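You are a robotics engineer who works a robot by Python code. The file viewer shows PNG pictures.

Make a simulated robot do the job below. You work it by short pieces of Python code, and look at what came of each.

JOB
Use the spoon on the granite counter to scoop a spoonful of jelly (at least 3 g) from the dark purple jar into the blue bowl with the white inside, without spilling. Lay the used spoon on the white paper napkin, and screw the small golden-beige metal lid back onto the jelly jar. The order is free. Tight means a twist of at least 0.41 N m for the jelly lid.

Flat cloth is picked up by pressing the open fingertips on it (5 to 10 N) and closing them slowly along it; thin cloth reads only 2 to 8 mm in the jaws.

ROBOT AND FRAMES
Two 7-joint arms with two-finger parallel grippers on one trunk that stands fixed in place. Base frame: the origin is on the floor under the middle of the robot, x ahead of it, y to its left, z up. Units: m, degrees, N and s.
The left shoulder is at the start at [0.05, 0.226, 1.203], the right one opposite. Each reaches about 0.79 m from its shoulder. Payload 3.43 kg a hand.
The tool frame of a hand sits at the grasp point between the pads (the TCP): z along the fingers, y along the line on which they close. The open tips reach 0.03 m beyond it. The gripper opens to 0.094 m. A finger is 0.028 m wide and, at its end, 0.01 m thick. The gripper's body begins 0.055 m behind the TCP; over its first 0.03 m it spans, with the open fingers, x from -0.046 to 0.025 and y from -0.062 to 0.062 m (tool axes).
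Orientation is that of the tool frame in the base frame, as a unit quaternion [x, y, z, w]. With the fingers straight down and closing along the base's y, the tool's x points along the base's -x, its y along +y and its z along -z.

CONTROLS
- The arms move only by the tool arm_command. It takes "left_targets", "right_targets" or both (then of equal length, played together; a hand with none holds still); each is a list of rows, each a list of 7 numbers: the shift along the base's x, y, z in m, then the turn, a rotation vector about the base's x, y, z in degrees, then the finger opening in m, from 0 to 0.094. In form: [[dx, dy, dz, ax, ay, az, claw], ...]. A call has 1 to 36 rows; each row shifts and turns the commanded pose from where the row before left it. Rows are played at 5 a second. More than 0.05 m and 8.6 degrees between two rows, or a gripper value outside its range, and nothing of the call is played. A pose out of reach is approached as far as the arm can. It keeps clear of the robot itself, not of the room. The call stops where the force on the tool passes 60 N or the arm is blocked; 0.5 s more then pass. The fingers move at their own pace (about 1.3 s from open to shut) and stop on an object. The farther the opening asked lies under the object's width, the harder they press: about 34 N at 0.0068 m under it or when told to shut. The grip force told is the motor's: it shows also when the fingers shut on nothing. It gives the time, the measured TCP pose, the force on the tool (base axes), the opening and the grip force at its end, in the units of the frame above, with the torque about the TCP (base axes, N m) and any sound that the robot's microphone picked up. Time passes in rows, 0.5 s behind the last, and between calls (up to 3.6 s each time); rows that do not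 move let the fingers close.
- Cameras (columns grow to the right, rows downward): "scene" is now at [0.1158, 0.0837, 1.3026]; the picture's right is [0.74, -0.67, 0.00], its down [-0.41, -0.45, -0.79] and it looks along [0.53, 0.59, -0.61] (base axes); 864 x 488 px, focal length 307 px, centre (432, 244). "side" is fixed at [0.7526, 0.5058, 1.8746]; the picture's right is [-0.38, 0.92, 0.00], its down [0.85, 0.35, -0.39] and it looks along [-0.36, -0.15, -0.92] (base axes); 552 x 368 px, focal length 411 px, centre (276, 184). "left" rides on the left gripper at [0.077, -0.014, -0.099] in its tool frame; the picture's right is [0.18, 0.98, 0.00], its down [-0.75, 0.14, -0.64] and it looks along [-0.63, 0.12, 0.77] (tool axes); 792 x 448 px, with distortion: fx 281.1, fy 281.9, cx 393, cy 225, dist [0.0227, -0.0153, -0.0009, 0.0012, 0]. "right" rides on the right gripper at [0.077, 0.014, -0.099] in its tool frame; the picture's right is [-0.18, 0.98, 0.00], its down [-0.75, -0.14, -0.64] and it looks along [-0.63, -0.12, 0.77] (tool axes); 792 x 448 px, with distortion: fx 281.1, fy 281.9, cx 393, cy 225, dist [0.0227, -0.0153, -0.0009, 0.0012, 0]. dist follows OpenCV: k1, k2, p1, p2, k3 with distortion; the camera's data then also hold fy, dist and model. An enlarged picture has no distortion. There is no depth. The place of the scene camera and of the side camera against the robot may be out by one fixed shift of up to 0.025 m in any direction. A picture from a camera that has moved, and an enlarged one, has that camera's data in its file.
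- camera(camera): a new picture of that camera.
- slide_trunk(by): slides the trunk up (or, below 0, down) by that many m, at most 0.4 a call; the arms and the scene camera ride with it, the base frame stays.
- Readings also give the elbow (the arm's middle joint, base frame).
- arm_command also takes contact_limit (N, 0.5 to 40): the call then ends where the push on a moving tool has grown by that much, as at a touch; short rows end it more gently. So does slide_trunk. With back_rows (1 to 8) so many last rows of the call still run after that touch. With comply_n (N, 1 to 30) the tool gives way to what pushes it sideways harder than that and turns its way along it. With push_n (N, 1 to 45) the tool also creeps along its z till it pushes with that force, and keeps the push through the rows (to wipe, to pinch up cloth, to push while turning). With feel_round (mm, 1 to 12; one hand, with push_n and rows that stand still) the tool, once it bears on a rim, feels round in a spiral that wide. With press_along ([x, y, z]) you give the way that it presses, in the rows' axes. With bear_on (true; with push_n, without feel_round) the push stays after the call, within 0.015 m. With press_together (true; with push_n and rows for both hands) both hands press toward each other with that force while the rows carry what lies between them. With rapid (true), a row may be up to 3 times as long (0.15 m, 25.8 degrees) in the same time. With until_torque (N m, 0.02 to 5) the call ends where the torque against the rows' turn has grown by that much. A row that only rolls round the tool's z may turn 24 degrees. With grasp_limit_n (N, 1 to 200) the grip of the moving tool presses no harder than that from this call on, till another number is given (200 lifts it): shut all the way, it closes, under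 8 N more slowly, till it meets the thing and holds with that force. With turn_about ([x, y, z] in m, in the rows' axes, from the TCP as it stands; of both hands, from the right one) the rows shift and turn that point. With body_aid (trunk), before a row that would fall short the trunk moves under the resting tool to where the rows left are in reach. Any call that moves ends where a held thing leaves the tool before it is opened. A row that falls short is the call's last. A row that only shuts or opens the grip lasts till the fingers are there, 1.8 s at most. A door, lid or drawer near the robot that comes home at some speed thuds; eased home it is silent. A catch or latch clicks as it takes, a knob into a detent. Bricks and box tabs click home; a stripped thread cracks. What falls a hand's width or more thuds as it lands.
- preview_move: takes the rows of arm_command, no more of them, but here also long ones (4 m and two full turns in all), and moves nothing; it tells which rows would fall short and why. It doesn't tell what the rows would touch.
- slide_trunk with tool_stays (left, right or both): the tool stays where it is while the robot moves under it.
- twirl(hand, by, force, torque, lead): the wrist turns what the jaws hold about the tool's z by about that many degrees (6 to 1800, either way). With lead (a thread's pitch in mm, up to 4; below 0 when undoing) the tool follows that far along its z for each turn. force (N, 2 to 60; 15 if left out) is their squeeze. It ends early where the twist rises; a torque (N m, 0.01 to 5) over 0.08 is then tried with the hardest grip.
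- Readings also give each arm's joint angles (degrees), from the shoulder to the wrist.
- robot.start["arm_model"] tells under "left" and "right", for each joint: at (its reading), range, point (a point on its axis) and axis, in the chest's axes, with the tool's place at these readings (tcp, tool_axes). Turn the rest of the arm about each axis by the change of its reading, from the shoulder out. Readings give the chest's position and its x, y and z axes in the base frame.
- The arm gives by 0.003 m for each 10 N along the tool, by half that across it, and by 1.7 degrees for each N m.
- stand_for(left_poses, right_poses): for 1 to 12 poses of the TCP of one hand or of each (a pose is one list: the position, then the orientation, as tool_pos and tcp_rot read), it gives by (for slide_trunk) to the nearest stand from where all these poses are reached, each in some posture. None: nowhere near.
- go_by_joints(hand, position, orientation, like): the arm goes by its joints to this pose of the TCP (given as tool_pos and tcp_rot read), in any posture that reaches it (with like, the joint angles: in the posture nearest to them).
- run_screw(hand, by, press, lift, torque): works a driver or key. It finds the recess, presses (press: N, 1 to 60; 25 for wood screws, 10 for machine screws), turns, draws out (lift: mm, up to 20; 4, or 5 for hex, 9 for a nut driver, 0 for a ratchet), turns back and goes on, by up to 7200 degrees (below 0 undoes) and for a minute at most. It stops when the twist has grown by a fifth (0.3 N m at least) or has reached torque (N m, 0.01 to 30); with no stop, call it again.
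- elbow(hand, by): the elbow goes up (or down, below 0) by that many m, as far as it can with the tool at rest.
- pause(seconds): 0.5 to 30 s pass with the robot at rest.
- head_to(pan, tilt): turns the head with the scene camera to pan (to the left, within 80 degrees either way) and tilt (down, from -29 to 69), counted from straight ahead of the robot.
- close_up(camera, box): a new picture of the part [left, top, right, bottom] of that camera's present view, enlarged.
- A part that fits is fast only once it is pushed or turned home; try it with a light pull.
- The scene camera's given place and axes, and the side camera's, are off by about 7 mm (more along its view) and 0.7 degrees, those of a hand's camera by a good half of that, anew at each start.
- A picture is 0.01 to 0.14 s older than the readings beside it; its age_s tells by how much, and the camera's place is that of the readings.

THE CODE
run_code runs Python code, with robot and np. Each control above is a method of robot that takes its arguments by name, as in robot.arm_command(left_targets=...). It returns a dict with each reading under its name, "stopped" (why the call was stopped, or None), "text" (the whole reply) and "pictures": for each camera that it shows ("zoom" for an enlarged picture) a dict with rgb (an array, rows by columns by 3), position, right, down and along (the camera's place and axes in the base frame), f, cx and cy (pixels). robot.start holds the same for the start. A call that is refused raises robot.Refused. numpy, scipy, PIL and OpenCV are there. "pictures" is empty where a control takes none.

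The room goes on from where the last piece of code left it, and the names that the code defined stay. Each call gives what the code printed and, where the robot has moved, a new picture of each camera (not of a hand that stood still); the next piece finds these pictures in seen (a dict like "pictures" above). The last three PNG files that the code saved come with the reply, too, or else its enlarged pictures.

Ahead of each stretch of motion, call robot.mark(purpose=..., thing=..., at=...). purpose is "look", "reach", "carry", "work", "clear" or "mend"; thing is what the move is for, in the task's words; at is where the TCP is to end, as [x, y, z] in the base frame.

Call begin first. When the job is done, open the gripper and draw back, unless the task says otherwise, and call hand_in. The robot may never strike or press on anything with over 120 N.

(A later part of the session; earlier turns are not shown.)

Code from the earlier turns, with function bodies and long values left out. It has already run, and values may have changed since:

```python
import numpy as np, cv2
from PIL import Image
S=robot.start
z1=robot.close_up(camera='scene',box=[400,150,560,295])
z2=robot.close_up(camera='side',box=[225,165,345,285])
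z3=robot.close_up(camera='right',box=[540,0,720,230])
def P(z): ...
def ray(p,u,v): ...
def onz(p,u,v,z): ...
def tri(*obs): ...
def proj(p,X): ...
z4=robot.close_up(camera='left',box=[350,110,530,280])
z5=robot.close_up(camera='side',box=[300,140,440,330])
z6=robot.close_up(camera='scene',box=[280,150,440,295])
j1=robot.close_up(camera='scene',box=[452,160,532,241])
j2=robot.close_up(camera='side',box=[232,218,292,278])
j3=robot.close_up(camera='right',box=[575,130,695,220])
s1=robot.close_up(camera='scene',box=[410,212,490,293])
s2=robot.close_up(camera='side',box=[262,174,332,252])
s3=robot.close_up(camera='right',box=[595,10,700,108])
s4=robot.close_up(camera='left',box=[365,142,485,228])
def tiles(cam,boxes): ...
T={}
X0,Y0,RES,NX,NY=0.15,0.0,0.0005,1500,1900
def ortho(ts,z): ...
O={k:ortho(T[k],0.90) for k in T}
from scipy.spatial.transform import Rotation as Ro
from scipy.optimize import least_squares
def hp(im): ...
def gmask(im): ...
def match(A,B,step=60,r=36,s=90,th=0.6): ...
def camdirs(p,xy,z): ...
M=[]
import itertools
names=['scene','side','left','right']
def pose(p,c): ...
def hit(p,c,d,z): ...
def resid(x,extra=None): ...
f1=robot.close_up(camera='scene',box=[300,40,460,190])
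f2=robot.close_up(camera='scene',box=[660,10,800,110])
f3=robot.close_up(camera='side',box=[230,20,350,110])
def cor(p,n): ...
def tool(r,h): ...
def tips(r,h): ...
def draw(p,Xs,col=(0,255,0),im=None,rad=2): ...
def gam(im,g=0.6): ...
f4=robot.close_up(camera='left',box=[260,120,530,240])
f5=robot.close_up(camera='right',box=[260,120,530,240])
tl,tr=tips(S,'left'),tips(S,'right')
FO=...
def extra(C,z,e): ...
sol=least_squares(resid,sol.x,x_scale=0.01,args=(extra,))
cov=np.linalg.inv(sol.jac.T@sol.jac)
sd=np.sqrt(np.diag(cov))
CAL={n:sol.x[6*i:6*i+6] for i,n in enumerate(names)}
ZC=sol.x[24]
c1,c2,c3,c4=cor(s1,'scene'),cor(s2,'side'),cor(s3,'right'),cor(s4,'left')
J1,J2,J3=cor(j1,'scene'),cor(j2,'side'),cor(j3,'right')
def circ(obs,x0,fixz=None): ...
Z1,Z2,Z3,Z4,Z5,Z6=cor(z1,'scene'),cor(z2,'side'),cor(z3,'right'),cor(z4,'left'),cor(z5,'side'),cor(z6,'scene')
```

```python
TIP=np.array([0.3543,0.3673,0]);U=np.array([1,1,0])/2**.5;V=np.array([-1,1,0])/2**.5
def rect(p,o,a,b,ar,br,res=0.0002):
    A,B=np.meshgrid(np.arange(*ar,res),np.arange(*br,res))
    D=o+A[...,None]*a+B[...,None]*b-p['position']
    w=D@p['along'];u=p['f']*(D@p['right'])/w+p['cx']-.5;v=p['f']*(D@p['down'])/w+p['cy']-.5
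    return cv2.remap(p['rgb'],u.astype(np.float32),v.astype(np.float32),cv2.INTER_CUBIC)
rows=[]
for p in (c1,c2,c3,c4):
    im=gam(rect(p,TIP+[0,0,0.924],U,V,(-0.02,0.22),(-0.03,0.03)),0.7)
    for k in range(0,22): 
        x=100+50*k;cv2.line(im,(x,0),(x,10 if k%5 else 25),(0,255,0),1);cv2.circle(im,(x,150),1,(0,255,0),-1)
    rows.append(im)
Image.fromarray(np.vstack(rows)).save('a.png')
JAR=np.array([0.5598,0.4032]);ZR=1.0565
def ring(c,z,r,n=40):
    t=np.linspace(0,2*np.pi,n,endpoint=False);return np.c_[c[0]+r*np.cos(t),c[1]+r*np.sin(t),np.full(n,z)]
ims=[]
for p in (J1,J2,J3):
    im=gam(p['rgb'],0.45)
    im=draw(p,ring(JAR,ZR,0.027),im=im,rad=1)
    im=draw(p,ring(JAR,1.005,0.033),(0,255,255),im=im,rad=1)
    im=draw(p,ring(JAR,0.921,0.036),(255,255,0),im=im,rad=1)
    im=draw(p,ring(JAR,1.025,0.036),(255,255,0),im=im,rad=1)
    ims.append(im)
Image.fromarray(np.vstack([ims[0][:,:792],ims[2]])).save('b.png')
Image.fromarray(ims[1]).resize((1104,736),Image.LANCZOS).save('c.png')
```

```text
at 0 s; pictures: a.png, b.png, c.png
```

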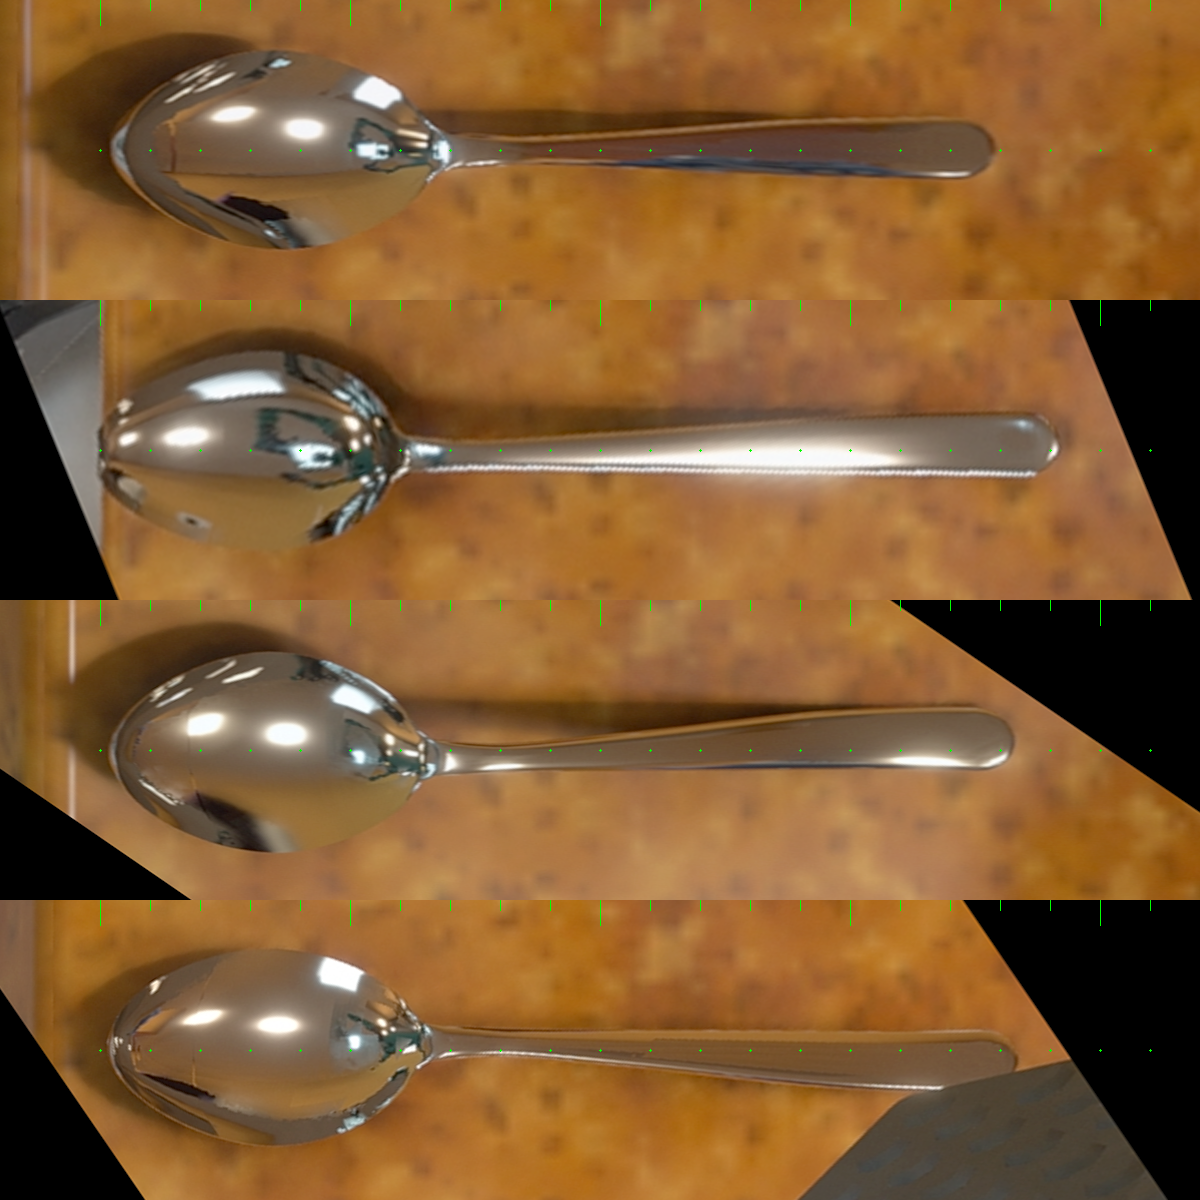

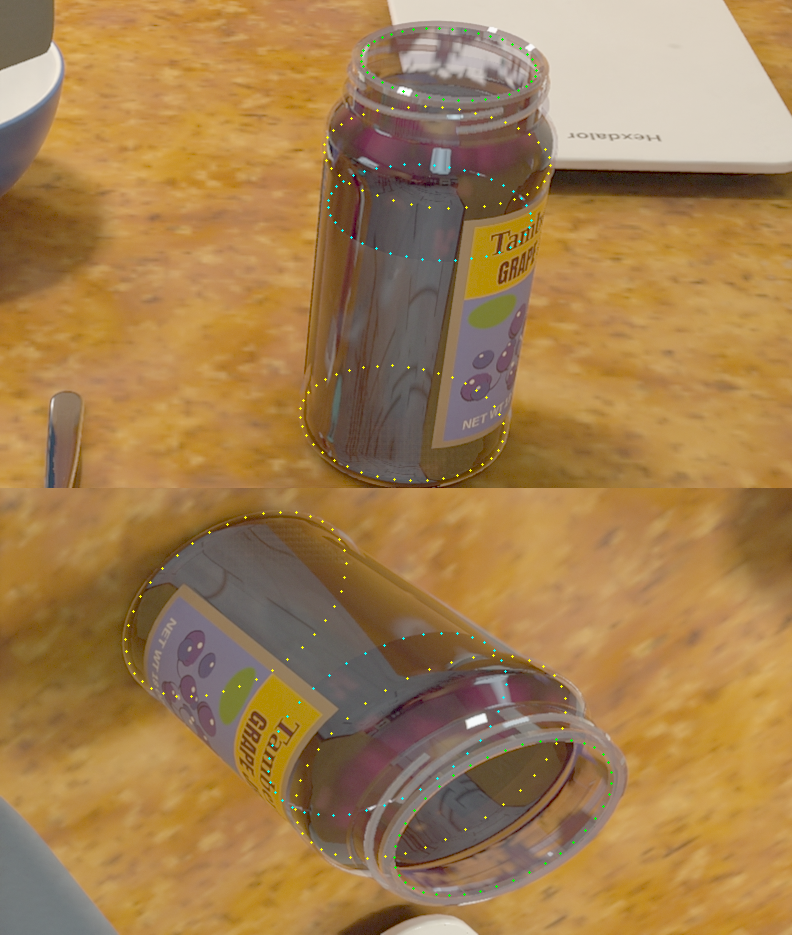

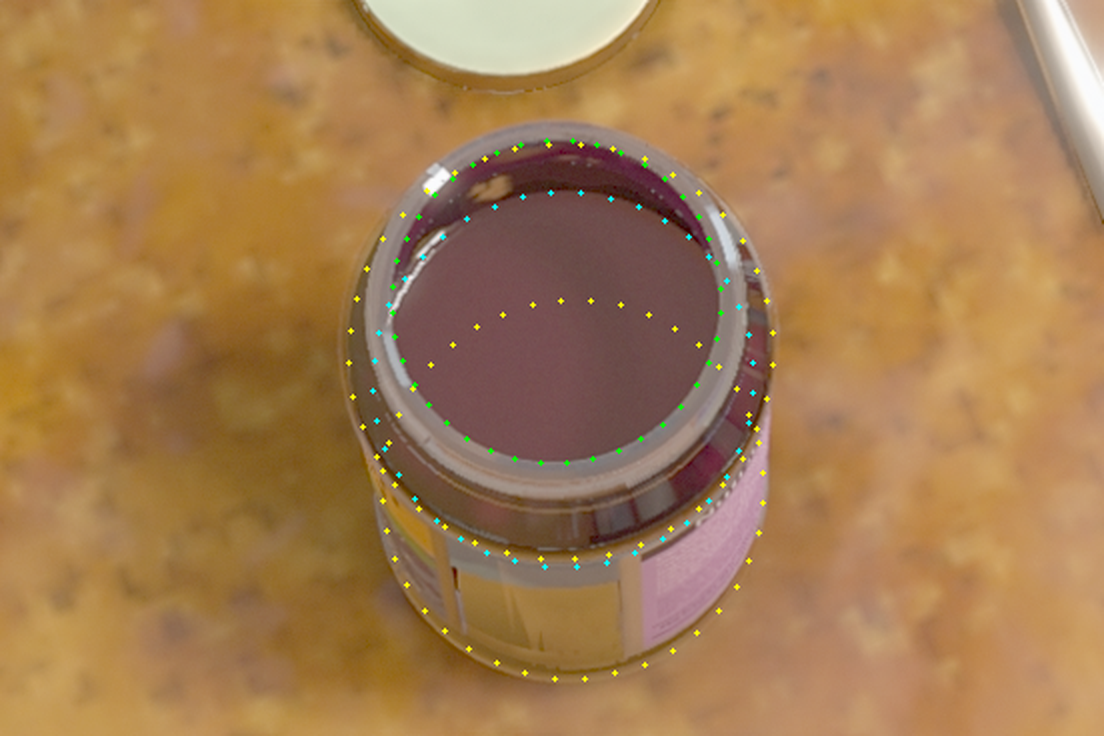

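```python
AM=S['arm_model'];ZU=np.array([0,0,1.])
def fk(h,q,chest=np.array([0,0,1.2023])):
    m=AM[h];R=np.eye(3);t=np.zeros(3);pts=[]
    for i in range(7):
        p=np.array(m['point'][i]);a=np.array(m['axis'][i]);a=a/np.linalg.norm(a)
        pts.append(R@p+t+chest)
        Ri=Ro.from_rotvec(a*np.radians(q[i]-m['at'][i])).as_matrix()
        t=t+R@(p-Ri@p);R=R@Ri
    return R@np.array(m['tcp'])+t+chest,R@np.array(m['tool_axes']).T,np.array(pts)
def ik(h,p,R,q0,chest=np.array([0,0,1.2023])):
    rg=np.array(AM[h]['range']);q0=np.clip(q0,rg[:,0]+.01,rg[:,1]-.01)
    def f(q):
        a,B,_=fk(h,q,chest)
        return np.r_[(a-p)*1000,np.degrees(Ro.from_matrix(B@R.T).as_rotvec())*3,(q-q0)*0.01,0.3*((q-rg.mean(1))/(np.ptp(rg,axis=1)/2))**4]
    s=least_squares(f,q0,bounds=(rg[:,0],rg[:,1]));return s.x,np.linalg.norm(s.fun[:6])
def Rax(a,d): return Ro.from_rotvec(np.array(a,float)*np.radians(d)).as_matrix()
# spoon frame: x toward the tip, z up out of its bowl, origin at the middle of its bowl's rim
def Rsp(psi,pitch=0,roll=0): return Rax([0,0,1],psi)@Rax([0,1,0],pitch)@Rax([1,0,0],roll)
SP0=TIP+U*0.033+[0,0,0.9255];RS0=Rsp(225)
lam=8
RG=RS0@Rax([0,1,0],-lam)@np.diag([-1,1,-1.])
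corner=TIP+U*0.156+[0,0,ZC+0.0005]
PG=corner-RG@np.array([0.014,0,0.03])
print(PG,RG)
R_ts=RG.T@RS0;p_ts=RG.T@(SP0-PG);print(p_ts)
def hand(ps,Rs):
    R=Rs@R_ts.T;return np.array(ps)-R@p_ts,R
def torows(cur,poses,gaps):
    p,R=cur;out=[]
    gaps=np.broadcast_to(gaps,len(poses))
    for (a,B),g in zip(poses,gaps):
        out.append([*map(float,a-p),*map(float,np.degrees(Ro.from_matrix(B@R.T).as_rotvec())),float(g)]);p,R=a,B
    return out
BOWL=np.array([0.525,0.657])
def dvec(psi): return np.array([np.cos(np.radians(psi)),np.sin(np.radians(psi)),0])
for psi,pb,sg in((108,80,-1),(290,365,1)):
    seq=[(PG+[0,0,.08],RG),(PG,RG),hand(SP0+[0,0,.1],RS0),hand([0.47,0.41,1.11],Rsp((225+psi)/2,35)),hand([*JAR,1.10],Rsp(psi,65)),hand([*JAR,0.985],Rsp(psi,70)),hand([*JAR,1.02],Rsp(psi,48)),hand([*JAR,1.08],Rsp(psi,0)),
         hand([*BOWL,1.02],Rsp(pb,0)),hand([*BOWL,1.0],Rsp(pb,20,45*sg)),hand([*BOWL,0.99],Rsp(pb+10*-sg,35,90*sg)),hand([*BOWL,0.99],Rsp(pb+20*-sg,45,125*sg)),hand([*BOWL,1.02],Rsp(pb,0)),hand([0.313,0.60,0.93],Rsp(86 if sg<0 else -8,0))]
    q=np.array(S['left_joint angles'])
    for p,R in seq:
        q,e=ik('left',p,R,q);k=fk('left',q)[2];print(q.round(0),round(e,1),'elbow',k[3].round(2),'wrist',k[5].round(3))
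    print(robot.preview_move(left_targets=torows(tool(S,'left'),seq,0.03))['text'])
```

```text
[0.4578 0.4708 0.9457] [[ 0.7002  0.7071 -0.0984]
 [ 0.7002 -0.7071 -0.0984]
 [-0.1392  0.     -0.9903]]
[-0.1094 -0.      0.0358]
[ -54.  147.  -21.   62. -164.  -72. -172.] 56.9 elbow [0.26 0.4  1.34] wrist [0.467 0.556 1.196]
[ -62.  147.  -17.   65. -164.  -61. -172.] 46.4 elbow [0.28 0.4  1.3 ] wrist [0.466 0.537 1.121]
[ -52.  147.  -21.   61. -164.  -76. -172.] 59.3 elbow [0.26 0.4  1.34] wrist [0.469 0.561 1.214]
[ -66.  147.   10.    8. -164. -107. -172.] 185.3 elbow [0.29 0.39 1.29] wrist [0.527 0.546 1.373]
[ -66.  147.   42.    8. -164. -115. -172.] 279.9 elbow [0.3  0.38 1.3 ] wrist [0.534 0.528 1.384]
[ -66.  147.   24.   25. -164.  -93. -172.] 317.7 elbow [0.29 0.38 1.29] wrist [0.565 0.499 1.308]
[ -66.  147.   29.   27. -164. -101. -172.] 305.9 elbow [0.29 0.38 1.29] wrist [0.572 0.483 1.304]
[ -66.  147.   29.   39. -164. -108. -172.] 323.3 elbow [0.29 0.38 1.29] wrist [0.58  0.445 1.255]
[ -66.  147.   -5.   25. -164. -110. -172.] 437.8 elbow [0.29 0.39 1.29] wrist [0.539 0.55  1.284]
[ -66.  147.  -24.   25. -164.  -67. -172.] 418.0 elbow [0.29 0.4  1.29] wrist [0.516 0.583 1.285]
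[ -66.  147.  -20.  100. -164.  100. -172.] 233.0 elbow [0.29 0.4  1.29] wrist [0.324 0.463 1.003]
[ -66.  147.  -17.   95. -164.   93. -172.] 151.2 elbow [0.29 0.4  1.29] wrist [0.355 0.463 1.008]
[ -66.  147.  -22.  109. -164.   92. -172.] 508.7 elbow [0.29 0.4  1.29] wrist [0.282 0.444 0.996]
[ -66.  147.  -22.  144. -164.   99. -172.] 456.0 elbow [0.29 0.4  1.29] wrist [0.149 0.334 1.035]
left hand would fall short: row 1, 2, 3, 4, 5, 8, 9 (row 1: joint 7 at its end (1 is at the shoulder); short by 0.241 m and 102.0 degrees; another posture of the arm reaches the last pose; with body_aid the robot looks for a place from which the rows are in reach)
[ -54.  147.  -21.   62. -164.  -72. -172.] 56.9 elbow [0.26 0.4  1.34] wrist [0.467 0.556 1.196]
[ -62.  147.  -17.   65. -164.  -61. -172.] 46.4 elbow [0.28 0.4  1.3 ] wrist [0.466 0.537 1.121]
[ -52.  147.  -21.   61. -164.  -76. -172.] 59.3 elbow [0.26 0.4  1.34] wrist [0.469 0.561 1.214]
[ -17.  147.  -29.   91. -164.  -29. -168.] 134.5 elbow [0.14 0.4  1.44] wrist [0.368 0.526 1.303]
[ -46.  147.   33.   96. -103.  101. -172.] 174.2 elbow [0.25 0.38 1.37] wrist [0.477 0.241 1.249]
[ -60.  147.   35.   94. -108.  100. -172.] 147.5 elbow [0.28 0.38 1.32] wrist [0.486 0.24  1.156]
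[ -42.  147.   15.  102. -107.   71. -172.] 144.4 elbow [0.24 0.39 1.38] wrist [0.449 0.301 1.193]
[ -66.  147.  -17.   24. -164.  -93. -107.] 27.1 elbow [0.29 0.4  1.29] wrist [0.524 0.572 1.285]
[ -52.  146.  -46.   60. -151.  -60.  -61.] 0.0 elbow [0.25 0.41 1.34] wrist [0.386 0.645 1.228]
[ -66.  147.  -46.   39. -164.  -67.  -57.] 101.3 elbow [0.28 0.4  1.29] wrist [0.453 0.637 1.238]
[ -55.  147.  -15.   94. -134.   71. -145.] 0.0 elbow [0.27 0.4  1.33] wrist [0.393 0.459 1.07 ]
[ -66.  147.  -27.   94. -164.   86. -132.] 30.9 elbow [0.29 0.4  1.29] wrist [0.326 0.512 1.019]
[ -28.   99.   22.   77.  -90.   74. -172.] 47.4 elbow [0.09 0.52 1.24] wrist [0.378 0.593 1.222]
[ -66.   59.   63.  113. -116.   86. -172.] 84.3 elbow [-0.08  0.49  1.14] wrist [0.214 0.542 1.128]
left hand would fall short: row 1, 2, 3, 4, 5, 6, 7, 8, 9, 10, 11, 12, 13, 14 (row 1: joint 7 at its end (1 is at the shoulder); short by 0.241 m and 102.0 degrees; another posture of the arm reaches the last pose; with body_aid the robot looks for a place from which the rows are in reach)
at 0 s; pictures: scene, side
```

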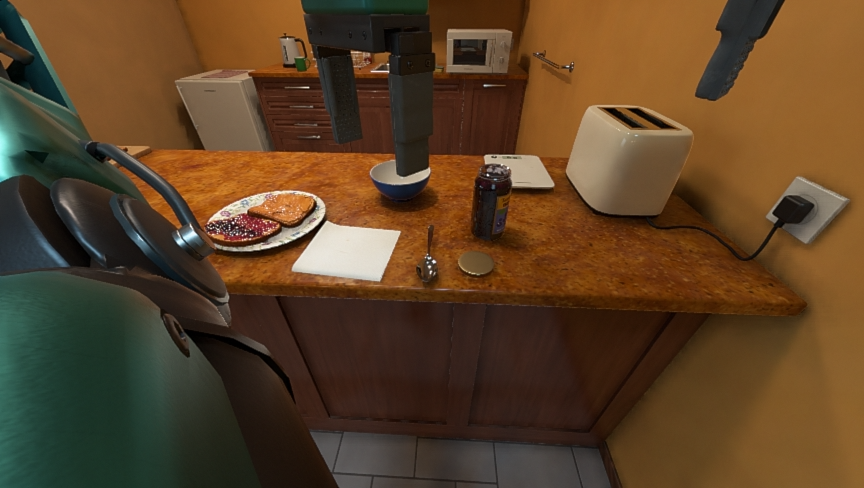

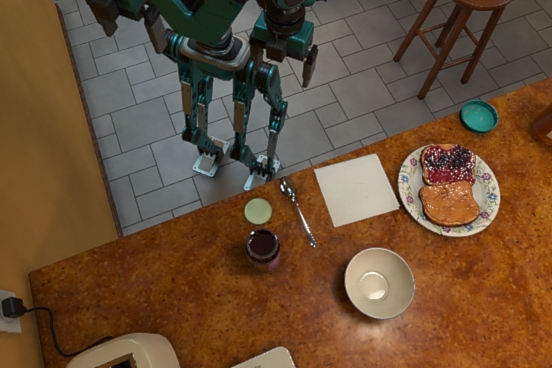

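```python
p0,R0=tool(S,'left')
for flip,psi,pb,sg in((0,108,80,-1),(0,290,365,1),(1,290,365,1),(1,290,365,-1)):
    RGx=RG@Rax([0,0,1],180*flip);R_ts=RGx.T@RS0;p_ts=RGx.T@(SP0-PG)
    seq=[((p0+PG+[0,0,.1])/2,Rax(ZU,22 if flip else 112)@R0),(PG+[0,0,.08],RGx),(PG,RGx),hand(SP0+[0,0,.1],RS0),hand([0.47,0.41,1.11],Rsp((225+psi)/2,35)),hand([*JAR,1.10],Rsp(psi,65)),hand([*JAR,0.985],Rsp(psi,70)),hand([*JAR,1.02],Rsp(psi,48)),hand([*JAR,1.08],Rsp(psi,0)),
         hand([*BOWL,1.02],Rsp(pb,0)),hand([*BOWL,1.0],Rsp(pb,20,45*sg)),hand([*BOWL,0.99],Rsp(pb+10*-sg,35,90*sg)),hand([*BOWL,0.99],Rsp(pb+20*-sg,45,125*sg)),hand([*BOWL,1.02],Rsp(pb,0)),hand([0.313,0.60,0.93] if psi<200 else [0.37,0.54,0.93],Rsp(86 if psi<200 else -8,0))]
    q=np.array(S['left_joint angles']);print(flip,psi,pb,sg)
    for p,R in seq:
        q,e=ik('left',p,R,q);k=fk('left',q)[2];print(q.round(0),round(e,1),'elbow',k[3].round(2),'wrist',k[5].round(3), round(np.linalg.norm(k[5]-k[1]),3))
    print(robot.preview_move(left_targets=torows(tool(S,'left'),seq,0.03))['text'])
```

```text
0 108 80 -1
[ -3. 130.  -1. 111. -53.  73. -52.] 0.0 elbow [0.08 0.46 1.4 ] wrist [0.357 0.395 1.323] 0.371
[-44. 140.  -1.  74. -27.  65.  30.] 0.0 elbow [0.23 0.42 1.35] wrist [0.476 0.489 1.214] 0.502
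[-56. 137.   5.  72. -30.  57.  31.] 0.0 elbow [0.25 0.43 1.31] wrist [0.476 0.489 1.134] 0.506
[-42. 136.   4.  74. -34.  70.  34.] 0.0 elbow [0.21 0.43 1.35] wrist [0.476 0.489 1.234] 0.502
[-30. 133.  24.  81. -49.  57.  -5.] 0.0 elbow [0.17 0.44 1.38] wrist [0.465 0.411 1.361] 0.481
[-61. 129.  53.  44. -11.  86. -84.] 0.0 elbow [0.24 0.45 1.29] wrist [0.52  0.527 1.315] 0.569
[ -66.  132.   25.   48.   19.   81. -107.] 0.0 elbow [0.25 0.45 1.27] wrist [0.514 0.544 1.188] 0.563
[-54. 142.  19.  55.   3.  72. -93.] 0.0 elbow [0.26 0.41 1.33] wrist [0.541 0.462 1.263] 0.548
[-66. 147.  60.  62. -71.  86. -49.] 20.7 elbow [0.3  0.38 1.3 ] wrist [0.574 0.28  1.29 ] 0.534
[ -64.  122.   48.   60.  -76.   79. -104.] 0.0 elbow [0.21 0.47 1.27] wrist [0.501 0.519 1.228] 0.539
[ -53.   93.   48.   77.  -59.   48. -111.] 0.0 elbow [0.08 0.53 1.21] wrist [0.366 0.603 1.186] 0.492
[ -29.   73.   19.   95.  -54.   -7. -106.] 0.0 elbow [0.03 0.52 1.12] wrist [0.317 0.542 1.07 ] 0.435
[   7.   41.    2.   90.  -67.  -40. -119.] 0.0 elbow [0.1  0.43 0.98] wrist [0.389 0.447 1.004] 0.45
[ -52.  134.   14.   60.  -49.   66. -111.] 0.0 elbow [0.23 0.44 1.32] wrist [0.501 0.519 1.228] 0.539
[-25. 138. -29. 116. -63.  27. -82.] 0.0 elbow [0.16 0.44 1.39] wrist [0.303 0.461 1.138] 0.351
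left hand would fall short: row 9, 10 (row 9: joint 1, 2 at its end (1 is at the shoulder); short by 0.014 m and 12.0 degrees; another posture of the arm reaches the last pose; with body_aid the robot looks for a place from which the rows are in reach)
0 290 365 1
[ -3. 130.  -1. 111. -53.  73. -52.] 0.0 elbow [0.08 0.46 1.4 ] wrist [0.357 0.395 1.323] 0.371
[-44. 140.  -1.  74. -27.  65.  30.] 0.0 elbow [0.23 0.42 1.35] wrist [0.476 0.489 1.214] 0.502
[-56. 137.   5.  72. -30.  57.  31.] 0.0 elbow [0.25 0.43 1.31] wrist [0.476 0.489 1.134] 0.506
[-42. 136.   4.  74. -34.  70.  34.] 0.0 elbow [0.21 0.43 1.35] wrist [0.476 0.489 1.234] 0.502
[-26. 147.   5.  80. -61.  70.  85.] 0.0 elbow [0.18 0.39 1.42] wrist [0.469 0.405 1.361] 0.482
[ -63.  147.   59.   60. -112.  115.  116.] 26.6 elbow [0.29 0.38 1.31] wrist [0.571 0.289 1.317] 0.537
[ -66.  147.   47.   71. -105.  106.  131.] 40.0 elbow [0.3  0.38 1.3 ] wrist [0.558 0.276 1.211] 0.511
[-66. 145.  50.  56. -93. 102. 120.] 0.0 elbow [0.29 0.39 1.3 ] wrist [0.581 0.345 1.263] 0.548
[-65. 125.  58.  48. -64.  90. 100.] 0.0 elbow [0.23 0.46 1.27] wrist [0.512 0.534 1.288] 0.562
[-53. 102.  47.  60. -78.  80. 164.] 0.0 elbow [0.12 0.52 1.24] wrist [0.386 0.645 1.228] 0.538
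[ -66.  111.   55.   74. -119.   94.  172.] 19.7 elbow [0.17 0.5  1.24] wrist [0.458 0.517 1.198] 0.502
[ -66.  107.   38.   94. -164.   91.  172.] 15.9 elbow [0.15 0.51 1.23] wrist [0.401 0.46  1.087] 0.437
[ -45.  124.   -4.   96. -164.   75.  172.] 98.3 elbow [0.18 0.48 1.31] wrist [0.377 0.483 1.087] 0.431
[-44. 104.  32.  60. -72.  77. 163.] 0.0 elbow [0.12 0.52 1.25] wrist [0.386 0.645 1.228] 0.538
[ -54.   60.   59.  108. -104.   89.  164.] 0.0 elbow [-0.06  0.5   1.11] wrist [0.232 0.559 1.138] 0.385
left hand would fall short: row 6, 7, 8, 11, 12, 13, 14 (row 6: joint 2, 6 at its end (1 is at the shoulder); short by 0.019 m and 9.0 degrees; another posture of the arm reaches the last pose; with body_aid the robot looks for a place from which the rows are in reach)
1 290 365 1
[  -5.  115.   11.  111.  -64.   86. -134.] 0.0 elbow [0.08 0.5  1.33] wrist [0.357 0.395 1.323] 0.371
[ -48.  126.   21.   74.  -51.   74. -138.] 0.0 elbow [0.2  0.47 1.31] wrist [0.476 0.489 1.214] 0.502
[ -60.  127.   22.   72.  -49.   64. -140.] 0.0 elbow [0.22 0.46 1.28] wrist [0.476 0.489 1.134] 0.506
[ -45.  126.   21.   74.  -50.   77. -138.] 0.0 elbow [0.2  0.47 1.32] wrist [0.476 0.489 1.234] 0.502
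[-28. 139.  16.  80. -71.  78. -91.] 0.0 elbow [0.18 0.42 1.4 ] wrist [0.469 0.405 1.361] 0.482
[ -63.  147.   59.   60. -112.  115.  -64.] 26.5 elbow [0.29 0.38 1.31] wrist [0.571 0.289 1.317] 0.537
[ -66.  147.   47.   71. -105.  106.  -49.] 39.9 elbow [0.3  0.38 1.3 ] wrist [0.558 0.276 1.211] 0.511
[-66. 145.  50.  56. -93. 102. -60.] 0.0 elbow [0.29 0.39 1.3 ] wrist [0.581 0.346 1.263] 0.548
[-65. 125.  58.  48. -64.  90. -80.] 0.0 elbow [0.23 0.46 1.27] wrist [0.512 0.534 1.288] 0.562
[-54. 102.  48.  60. -79.  80. -16.] 0.0 elbow [0.12 0.52 1.24] wrist [0.386 0.645 1.228] 0.538
[ -52.  117.   30.   77. -110.   86.    4.] 0.0 elbow [0.18 0.49 1.28] wrist [0.457 0.503 1.186] 0.493
[ -52.  124.    5.   94. -152.   85.   16.] 0.0 elbow [0.2  0.48 1.29] wrist [0.393 0.459 1.07 ] 0.435
[ -66.  147.  -27.   94. -164.   86.   48.] 30.9 elbow [0.29 0.4  1.29] wrist [0.326 0.512 1.019] 0.438
[-42. 105.  29.  60. -71.  76. -18.] 0.0 elbow [0.12 0.52 1.26] wrist [0.386 0.645 1.228] 0.538
[ -54.   60.   59.  108. -104.   88.  -16.] 0.0 elbow [-0.06  0.5   1.11] wrist [0.232 0.559 1.138] 0.385
left hand would fall short: row 6, 7, 8, 13, 14 (row 6: joint 2, 6 at its end (1 is at the shoulder); short by 0.019 m and 9.0 degrees; another posture of the arm reaches the last pose; with body_aid the robot looks for a place from which the rows are in reach)
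1 290 365 -1
[  -5.  115.   11.  111.  -64.   86. -134.] 0.0 elbow [0.08 0.5  1.33] wrist [0.357 0.395 1.323] 0.371
[ -48.  126.   21.   74.  -51.   74. -138.] 0.0 elbow [0.2  0.47 1.31] wrist [0.476 0.489 1.214] 0.502
[ -60.  127.   22.   72.  -49.   64. -140.] 0.0 elbow [0.22 0.46 1.28] wrist [0.476 0.489 1.134] 0.506
[ -45.  126.   21.   74.  -50.   77. -138.] 0.0 elbow [0.2  0.47 1.32] wrist [0.476 0.489 1.234] 0.502
[-28. 139.  16.  80. -71.  78. -91.] 0.0 elbow [0.18 0.42 1.4 ] wrist [0.469 0.405 1.361] 0.482
[ -63.  147.   59.   60. -112.  115.  -64.] 26.5 elbow [0.29 0.38 1.31] wrist [0.571 0.289 1.317] 0.537
[ -66.  147.   47.   71. -105.  106.  -49.] 39.9 elbow [0.3  0.38 1.3 ] wrist [0.558 0.276 1.211] 0.511
[-66. 145.  50.  56. -93. 102. -60.] 0.0 elbow [0.29 0.39 1.3 ] wrist [0.581 0.346 1.263] 0.548
[-65. 125.  58.  48. -64.  90. -80.] 0.0 elbow [0.23 0.46 1.27] wrist [0.512 0.534 1.288] 0.562
[-54. 102.  48.  60. -79.  80. -16.] 0.0 elbow [0.12 0.52 1.24] wrist [0.386 0.645 1.228] 0.538
[-66. 121.   0.  23.   5. 101. -32.] 67.8 elbow [0.2  0.49 1.25] wrist [0.37  0.726 1.216] 0.594
[-66. 109.  -0.  35.  44. 101.   3.] 80.9 elbow [0.15 0.51 1.22] wrist [0.287 0.751 1.12 ] 0.582
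[-66. 105.  -0.  53.  75.  90.  11.] 30.5 elbow [0.13 0.52 1.22] wrist [0.264 0.706 1.032] 0.553
[-46. 140. -36.  60.  11.  57. -52.] 0.0 elbow [0.22 0.43 1.35] wrist [0.386 0.645 1.228] 0.538
[-21. 136. -51. 108.   0.  23. -71.] 0.0 elbow [0.14 0.45 1.39] wrist [0.232 0.559 1.138] 0.385
left hand would fall short: row 6, 7, 8, 11, 12, 13, 14 (row 6: joint 2, 6 at its end (1 is at the shoulder); short by 0.019 m and 9.0 degrees; another posture of the arm reaches the last pose; with body_aid the robot looks for a place from which the rows are in reach)
at 0 s; pictures: scene, side
```

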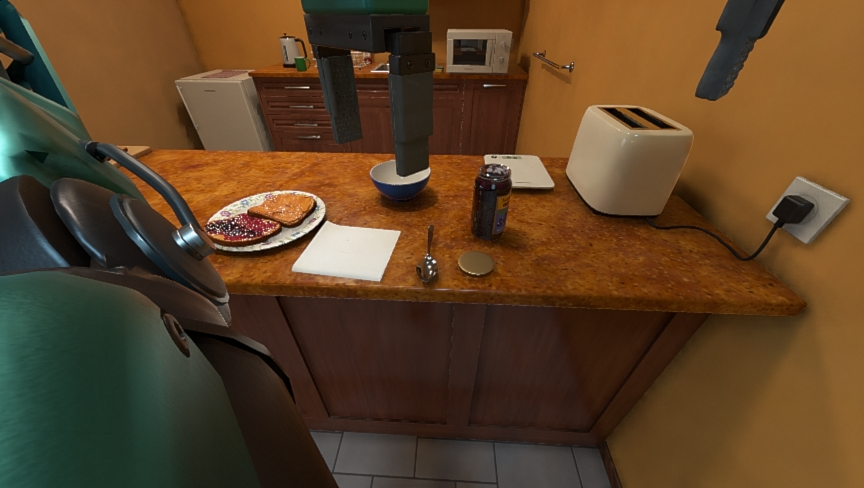

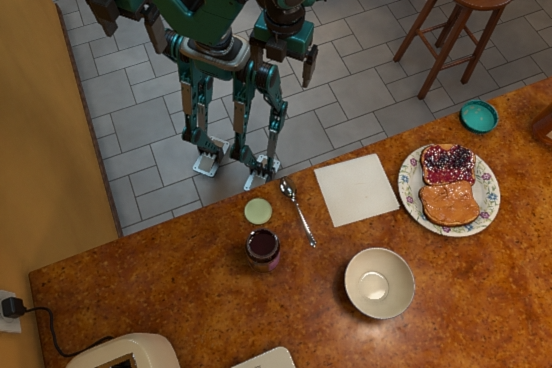

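```python
R_ts=RG.T@RS0;p_ts=RG.T@(SP0-PG)
def Rdown(yaw): return Rax(ZU,yaw)@np.diag([1,-1,-1.])   # yaw = azimuth of tool x
LID=np.array([0.4608,0.3462])
RSH=np.array([0.05,-0.2256]);dj=(JAR-RSH)/np.linalg.norm(JAR-RSH);print(dj,np.linalg.norm(JAR-RSH))
psi,pb,sg=112,80,-1
seq=[(PG+[0,0,.08],RG),(PG,RG),hand(SP0+[0,0,.1],RS0),hand([0.47,0.41,1.11],Rsp((225+psi)/2,35)),hand([*JAR,1.10],Rsp(psi,65)),hand([*JAR,0.985],Rsp(psi,70)),hand([*JAR,1.02],Rsp(psi,48)),hand([*JAR,1.08],Rsp(95,0)),
         hand([*BOWL,1.02],Rsp(pb,0)),hand([*BOWL,1.0],Rsp(pb,20,45*sg)),hand([*BOWL,0.99],Rsp(pb+10*-sg,35,90*sg)),hand([*BOWL,0.99],Rsp(pb+20*-sg,45,125*sg)),hand([*BOWL,1.02],Rsp(pb,0)),hand([0.313,0.60,0.93],Rsp(86,0)),
    (np.r_[LID,1.0],Rdown(20)),(np.r_[LID,0.945],Rdown(90)),(np.r_[JAR,1.10],Rdown(120)),(np.r_[JAR,1.078],Rdown(120)),(np.r_[JAR-0.035*dj,1.078],Rdown(120))]
for dz in (0,-0.1):
  for q0 in ([-44,140,-1,74,-27,65,30],[95,40,-120,74,-70,85,50]):
    q=np.array(q0,float);print(dz,q0);ch=np.array([0,0,1.2023+dz])
    for p,R in seq:
        q,e=ik('left',p,R,q,ch);k=fk('left',q,ch)[2];print(q.round(0),round(e,1),'elbow',k[3].round(2),'wrist',k[5].round(3), round(np.linalg.norm(k[5]-k[1]),3))
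def Rside(d2,pitch):
    z=np.r_[d2*np.cos(np.radians(pitch)),-np.sin(np.radians(pitch))];y=np.array([d2[1],-d2[0],0]);return np.stack([np.cross(y,z),y,z],1)
def pq(p,R): return [*map(float,p),*map(float,Ro.from_matrix(R).as_quat())]
for back in (0.02,0.03,0.04,0.05,0.06):
    r=robot.stand_for(right_poses=[pq(np.r_[JAR-back*dj,1.0],Rside(dj,7))],left_poses=[pq(np.r_[JAR-max(0,back-.02)*dj,1.078],Rdown(120))])
    print(back,r['text'])
```

```text
[0.6298 0.7768] 0.8094970537315129
0 [-44, 140, -1, 74, -27, 65, 30]
[-44. 138.   2.  74. -31.  66.  32.] 0.0 elbow [0.22 0.43 1.35] wrist [0.476 0.489 1.214] 0.502
[-57. 135.   7.  72. -33.  58.  32.] 0.0 elbow [0.24 0.44 1.31] wrist [0.476 0.489 1.134] 0.506
[-42. 135.   7.  74. -37.  71.  35.] 0.0 elbow [0.21 0.44 1.35] wrist [0.476 0.489 1.234] 0.502
[-30. 133.  25.  81. -51.  58.  -2.] 0.0 elbow [0.17 0.44 1.38] wrist [0.465 0.411 1.361] 0.481
[-60. 127.  54.  49. -14.  81. -80.] 0.0 elbow [0.22 0.46 1.29] wrist [0.511 0.524 1.315] 0.56
[ -66.  127.   35.   53.    9.   74. -101.] 0.0 elbow [0.23 0.46 1.26] wrist [0.504 0.54  1.188] 0.553
[-55. 138.  26.  57.  -5.  68. -86.] 0.0 elbow [0.25 0.42 1.32] wrist [0.537 0.46  1.263] 0.544
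[-66. 147.  62.  65. -73.  89. -59.] 2.8 elbow [0.3  0.38 1.3 ] wrist [0.568 0.266 1.289] 0.527
[ -64.  122.   49.   60.  -77.   79. -104.] 0.0 elbow [0.21 0.48 1.27] wrist [0.501 0.519 1.228] 0.539
[ -53.   93.   48.   77.  -59.   48. -111.] 0.0 elbow [0.08 0.53 1.21] wrist [0.366 0.603 1.186] 0.492
[ -29.   73.   19.   95.  -54.   -7. -106.] 0.0 elbow [0.03 0.52 1.12] wrist [0.317 0.542 1.07 ] 0.435
[   7.   41.    2.   90.  -67.  -40. -119.] 0.0 elbow [0.1  0.43 0.98] wrist [0.389 0.447 1.004] 0.45
[ -52.  134.   14.   60.  -49.   66. -111.] 0.0 elbow [0.23 0.44 1.32] wrist [0.501 0.519 1.228] 0.539
[-25. 138. -29. 116. -63.  27. -82.] 0.0 elbow [0.16 0.44 1.39] wrist [0.303 0.461 1.138] 0.351
[-43. 147.   8.  96. -42.  47.  34.] 0.0 elbow [0.24 0.39 1.38] wrist [0.461 0.346 1.19 ] 0.428
[-51. 147.   9.  95. -45.  41. 106.] 0.0 elbow [0.26 0.39 1.35] wrist [0.461 0.346 1.135] 0.433
[-54. 147.  24.  56. -40.  77. 119.] 0.0 elbow [0.27 0.38 1.34] wrist [0.56  0.403 1.29 ] 0.547
[-56. 145.  28.  57. -44.  75. 121.] 0.0 elbow [0.27 0.39 1.33] wrist [0.56  0.403 1.268] 0.544
[-52. 142.  29.  69. -48.  73. 129.] 0.0 elbow [0.25 0.4  1.34] wrist [0.538 0.376 1.268] 0.515
0 [95, 40, -120, 74, -70, 85, 50]
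[ 108.   67. -115.   74.  -75.   90.   50.] 0.0 elbow [0.18 0.5  1.24] wrist [0.476 0.489 1.214] 0.502
[  98.   65. -115.   72.  -75.   79.   49.] 0.0 elbow [0.19 0.49 1.21] wrist [0.476 0.489 1.134] 0.506
[ 108.   67. -111.   74.  -76.   94.   51.] 0.0 elbow [0.18 0.5  1.24] wrist [0.476 0.489 1.234] 0.502
[ 118.   62. -100.   81.  -83.   80.    7.] 0.0 elbow [0.19 0.48 1.27] wrist [0.465 0.411 1.361] 0.481
[ 97.  56. -75.  49. -46.  88. -68.] 0.0 elbow [0.24 0.47 1.23] wrist [0.511 0.524 1.315] 0.56
[ 80.  60. -74.  53. -37.  79. -81.] 0.0 elbow [0.22 0.48 1.18] wrist [0.504 0.54  1.188] 0.553
[ 94.  54. -83.  57. -58.  81. -64.] 0.0 elbow [0.25 0.46 1.22] wrist [0.537 0.46  1.263] 0.544
[ 106.   35. -103.   63.  -84.   97.  -58.] 0.0 elbow [0.3  0.38 1.27] wrist [0.572 0.264 1.288] 0.53
[ 103.   62. -106.   60.  -90.   87. -103.] 0.0 elbow [0.21 0.48 1.23] wrist [0.501 0.519 1.228] 0.539
[ 100.   88. -103.   77.  -61.   49. -110.] 0.0 elbow [0.08 0.53 1.2 ] wrist [0.366 0.603 1.186] 0.492
[  91.   94. -116.   95.  -70.  -22.  -76.] 0.0 elbow [0.05 0.53 1.19] wrist [0.317 0.542 1.07 ] 0.435
[  75.   73. -110.   90.  -36.  -78.  -86.] 0.0 elbow [0.15 0.51 1.17] wrist [0.389 0.447 1.004] 0.45
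[ 121.   55. -143.   60.  -69.   75. -105.] 0.0 elbow [0.22 0.47 1.28] wrist [0.501 0.519 1.228] 0.539
[ 116.  101. -125.  116. -106.   85.  -76.] 0.0 elbow [0.02 0.53 1.17] wrist [0.303 0.461 1.138] 0.351
[ 108.   61. -116.   96.  -83.   79.   52.] 0.0 elbow [0.21 0.48 1.24] wrist [0.461 0.346 1.19 ] 0.428
[ 101.   60. -117.   95.  -86.   72.  123.] 0.0 elbow [0.21 0.48 1.22] wrist [0.461 0.346 1.135] 0.433
[ 110.   45. -111.   56.  -75.   92.  129.] 0.0 elbow [0.27 0.43 1.27] wrist [0.56  0.403 1.29 ] 0.547
[ 107.   46. -111.   57.  -76.   90.  129.] 0.0 elbow [0.27 0.43 1.26] wrist [0.56  0.403 1.268] 0.544
[ 109.   50. -110.   69.  -77.   90.  137.] 0.0 elbow [0.25 0.45 1.27] wrist [0.538 0.376 1.268] 0.515
-0.1 [-44, 140, -1, 74, -27, 65, 30]
[-34. 140.   3.  70. -31.  80.  32.] 0.0 elbow [0.2  0.42 1.28] wrist [0.476 0.489 1.214] 0.514
[-42. 135.   6.  74. -36.  70.  35.] 0.0 elbow [0.21 0.44 1.25] wrist [0.476 0.489 1.134] 0.502
[-34. 137.   9.  68. -37.  85.  35.] 0.0 elbow [0.19 0.43 1.28] wrist [0.476 0.489 1.234] 0.518
[-29. 138.  31.  66. -46.  73.  -7.] 0.0 elbow [0.18 0.42 1.3 ] wrist [0.465 0.411 1.361] 0.523
[-57. 137.  59.  29. -15.  96. -73.] 0.0 elbow [0.25 0.42 1.22] wrist [0.511 0.524 1.315] 0.589
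[-62. 124.  53.  50.  -9.  80. -84.] 0.0 elbow [0.22 0.47 1.18] wrist [0.504 0.54  1.188] 0.559
[-54. 137.  45.  47. -21.  83. -73.] 0.0 elbow [0.25 0.42 1.23] wrist [0.537 0.46  1.263] 0.564
[-66. 147.  82.  58. -83. 106. -61.] 10.6 elbow [0.29 0.37 1.21] wrist [0.557 0.269 1.287] 0.542
[ -63.  123.   67.   53.  -86.   97. -107.] 0.0 elbow [0.21 0.47 1.18] wrist [0.501 0.519 1.228] 0.553
[ -54.   95.   66.   75.  -67.   64. -103.] 0.0 elbow [0.09 0.53 1.12] wrist [0.366 0.603 1.186] 0.499
[  -6.   59.   31.  100. -118.   30.  -56.] 0.0 elbow [0.05 0.49 0.95] wrist [0.317 0.542 1.07 ] 0.415
[  35.   -0.   45.  100. -164.   20.  -77.] 0.0 elbow [0.24 0.24 0.86] wrist [0.389 0.447 1.004] 0.416
[  85.   54.  -48.   53. -126.  115. -112.] 0.0 elbow [0.24 0.46 1.1 ] wrist [0.501 0.519 1.228] 0.553
[ 75. 100. -70. 117. -93.  95. -77.] 0.0 elbow [0.02 0.53 1.12] wrist [0.303 0.461 1.138] 0.347
[ 90.  61. -74.  94. -89. 106.  53.] 0.0 elbow [0.21 0.48 1.11] wrist [0.461 0.346 1.19 ] 0.437
[ 85.  63. -78.  96. -91.  98. 123.] 0.0 elbow [0.21 0.49 1.09] wrist [0.461 0.346 1.135] 0.429
[108.  39. -84.  43. -94. 112. 124.] 0.0 elbow [0.29 0.4  1.18] wrist [0.56  0.403 1.29 ] 0.572
[107.  41. -87.  47. -90. 109. 126.] 0.0 elbow [0.28 0.41 1.17] wrist [0.56  0.403 1.268] 0.565
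[109.  46. -90.  60. -85. 108. 135.] 0.0 elbow [0.26 0.43 1.17] wrist [0.538 0.376 1.268] 0.537
-0.1 [95, 40, -120, 74, -70, 85, 50]
[ 120.   64. -114.   70.  -73.  103.   50.] 0.0 elbow [0.18 0.49 1.17] wrist [0.476 0.489 1.214] 0.514
[ 111.   66. -115.   74.  -74.   92.   50.] 0.0 elbow [0.18 0.5  1.14] wrist [0.476 0.489 1.134] 0.502
[ 121.   63. -113.   68.  -73.  106.   50.] 0.0 elbow [0.19 0.49 1.18] wrist [0.476 0.489 1.234] 0.518
[ 128.   53. -101.   66.  -78.   90.    2.] 0.0 elbow [0.21 0.46 1.22] wrist [0.465 0.411 1.361] 0.523
[111.  44. -78.  29. -49. 101. -65.] 0.0 elbow [0.26 0.42 1.19] wrist [0.511 0.524 1.315] 0.589
[ 94.  58. -76.  50. -40.  86. -72.] 0.0 elbow [0.23 0.47 1.12] wrist [0.504 0.54  1.188] 0.559
[107.  48. -86.  47. -56.  92. -61.] 0.0 elbow [0.26 0.44 1.17] wrist [0.537 0.46  1.263] 0.564
[ 116.   29. -106.   52.  -78.  106.  -65.] 0.0 elbow [0.3  0.35 1.22] wrist [0.572 0.264 1.288] 0.555
[ 116.   57. -111.   53.  -88.   97. -107.] 0.0 elbow [0.21 0.47 1.18] wrist [0.501 0.519 1.228] 0.553
[ 117.   86. -104.   75.  -68.   65. -102.] 0.0 elbow [0.09 0.53 1.12] wrist [0.366 0.603 1.186] 0.499
[  77.   99.  -85.  100.  -22.   -8. -122.] 0.0 elbow [0.03 0.53 1.11] wrist [0.317 0.543 1.07 ] 0.415
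[  69.   81.  -85.  100.  -32.  -68. -103.] 0.0 elbow [0.11 0.52 1.08] wrist [0.389 0.447 1.004] 0.416
[ -43.  147.   -7.   53.  -26.   73. -123.] 0.0 elbow [0.24 0.39 1.27] wrist [0.501 0.519 1.228] 0.553
[ -8. 147. -33. 117. -46.  40. -99.] 0.0 elbow [0.1  0.4  1.35] wrist [0.303 0.461 1.138] 0.347
[-30. 147.  10.  94. -38.  62.  32.] 0.0 elbow [0.2  0.39 1.31] wrist [0.461 0.346 1.19 ] 0.437
[-36. 147.   8.  96. -40.  54. 103.] 0.0 elbow [0.22 0.39 1.3 ] wrist [0.461 0.346 1.135] 0.429
[-53. 147.  41.  43. -51.  96. 118.] 0.0 elbow [0.27 0.38 1.25] wrist [0.56  0.403 1.29 ] 0.572
[-54. 145.  42.  47. -53.  93. 120.] 0.0 elbow [0.27 0.39 1.24] wrist [0.56  0.403 1.268] 0.565
[-49. 141.  42.  60. -54.  91. 129.] 0.0 elbow [0.24 0.4  1.25] wrist [0.538 0.376 1.268] 0.537
0.02 by: None
0.03 by: None
0.04 by: None
0.05 by: None
0.06 by: None
at 0 s; pictures: scene, side
```

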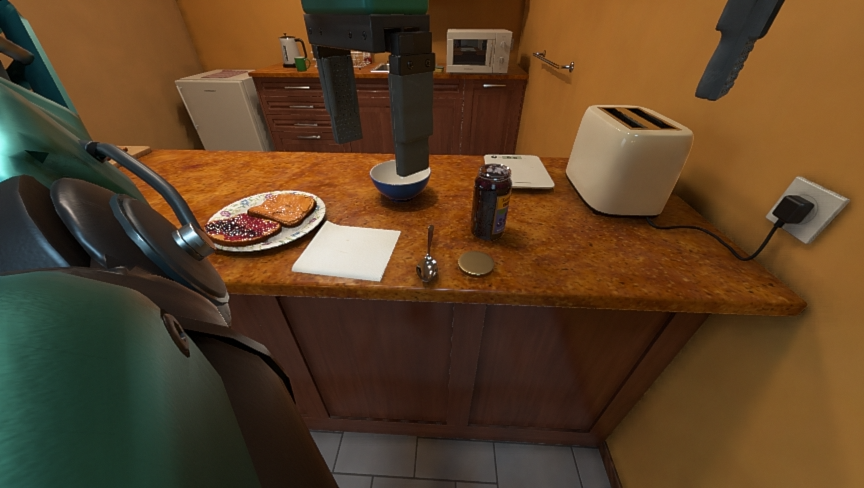

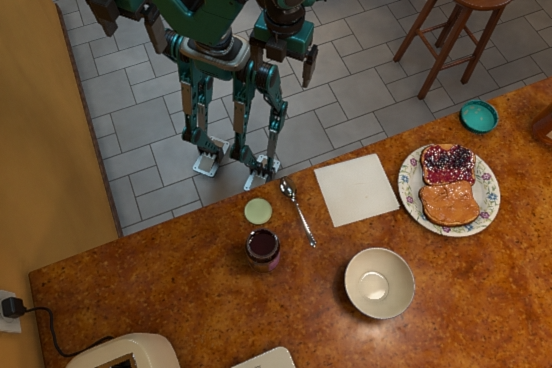

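```python
qa=np.array(S['left_joint angles']);qb,e=ik('left',PG+[0,0,.08],RG,np.array([108,67,-115,74,-75,90,50.]))
for t in np.linspace(0,1,11):
    p,R,k=fk('left',qa+(qb-qa)*t);print(p.round(3),R[:,2].round(2),'cam',(p+R@[0.1,-0.014,-0.099]).round(2),'elbow',k[3].round(2),'wrist',k[5].round(2))
for tp in ([0.535,0.34],[0.525,0.32],[0.515,0.30]):
    d=np.array(tp)-[0.33,-0.107];d/=np.linalg.norm(d)
    print(tp,robot.stand_for(right_poses=[pq(np.r_[tp,1.0],Rside(d,15))])['text'])
```

```text
[0.257 0.32  1.219] [ 0. -0. -1.] cam [0.16 0.31 1.32] elbow [0.03 0.5  1.34] wrist [0.26 0.32 1.41]
[0.275 0.35  1.212] [ 0.03 -0.13 -0.99] cam [0.19 0.31 1.31] elbow [0.02 0.51 1.31] wrist [0.27 0.37 1.4 ]
[0.294 0.377 1.196] [ 0.06 -0.24 -0.97] cam [0.24 0.32 1.31] elbow [0.02 0.52 1.28] wrist [0.28 0.42 1.38]
[0.314 0.398 1.172] [ 0.07 -0.33 -0.94] cam [0.3  0.34 1.3 ] elbow [0.03 0.53 1.25] wrist [0.3  0.46 1.35]
[0.336 0.412 1.144] [ 0.07 -0.4  -0.91] cam [0.36 0.36 1.27] elbow [0.04 0.53 1.23] wrist [0.32 0.49 1.32]
[0.359 0.419 1.113] [ 0.05 -0.44 -0.9 ] cam [0.42 0.39 1.24] elbow [0.06 0.53 1.21] wrist [0.35 0.5  1.28]
[0.382 0.422 1.083] [ 0.02 -0.44 -0.9 ] cam [0.47 0.42 1.2 ] elbow [0.09 0.53 1.2 ] wrist [0.38 0.51 1.25]
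[0.404 0.424 1.057] [-0.01 -0.41 -0.91] cam [0.51 0.45 1.15] elbow [0.11 0.52 1.2 ] wrist [0.41 0.5  1.23]
[0.424 0.43  1.036] [-0.05 -0.35 -0.94] cam [0.53 0.48 1.12] elbow [0.14 0.52 1.2 ] wrist [0.43 0.5  1.21]
[0.442 0.445 1.025] [-0.08 -0.24 -0.97] cam [0.54 0.52 1.1 ] elbow [0.16 0.51 1.22] wrist [0.46 0.49 1.21]
[0.458 0.471 1.026] [-0.1  -0.1  -0.99] cam [0.53 0.56 1.11] elbow [0.18 0.5  1.24] wrist [0.48 0.49 1.21]
[0.535, 0.34] by: None
[0.525, 0.32] by: -0.1
[0.515, 0.3] by: -0.1
at 0 s; pictures: scene, side
```

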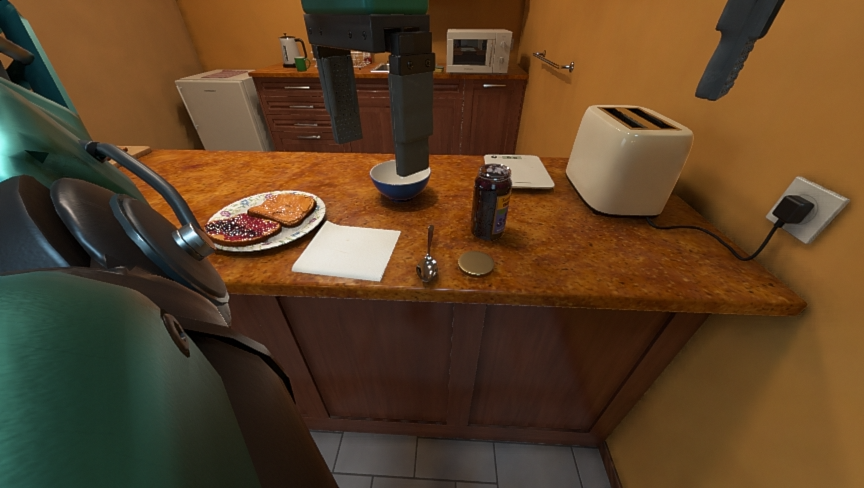

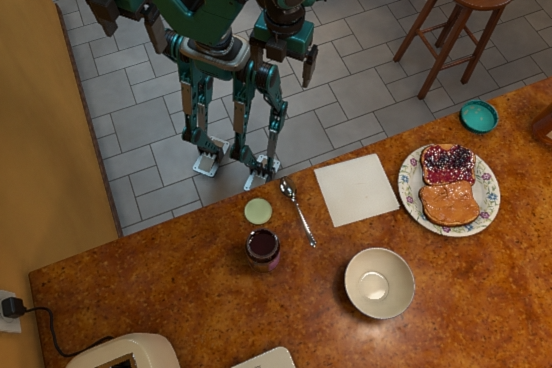

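```python
robot.mark(purpose='reach',thing='spoon',at=[*map(float,PG)])
pp=PG+[0,0,.105]
qb,e=ik('left',pp,RG,np.array([108,67,-111,74,-76,94,50.]))
r=robot.go_by_joints(hand='left',position=[*map(float,pp)],orientation=[*map(float,Ro.from_matrix(RG).as_quat())],like=[*map(float,qb)])
print(r['text']);CUR=(pp,RG)
```

```text
time_s: 4.3
left_tool_pos: [0.4578, 0.4704, 1.0514]
left_tcp_rot: [0.922, 0.382, -0.062, 0.026]
left_ft_force: [0.4, 0.1, -0.2]
left_ft_torque: [0.0, -0.03, -0.01]
left_finger_gap: 0.0942
left_finger_force: 0.1
left_joint angles: [106.0, 67.4, -106.1, 74.0, -77.7, 95.2, 51.3]
left_elbow: [0.1811, 0.5, 1.2343]
right_tool_pos: [0.3426, 0.0592, 1.2891]
right_tcp_rot: [0.0, 1.0, 0.001, -0.001]
right_ft_force: [0.0, 0.7, 0.1]
right_ft_torque: [-0.02, 0.02, -0.04]
right_finger_gap: 0.0938
right_finger_force: 0.0
right_joint angles: [127.0, 2.0, -81.4, 77.2, -54.8, 105.7, -96.9]
right_elbow: [0.2911, -0.2171, 1.3879]
trunk travel left (down, up): [-0.23, 0.037]
chest position: [-0.0002, -0.0008, 1.2031]
chest axes: [[1.0, 0.0, 0.0001], [0.0, 1.0, 0.0], [-0.0001, 0.0, 1.0]]
head pan, tilt: [47.8, 37.4]
at 4 s; pictures: scene, left, side
```

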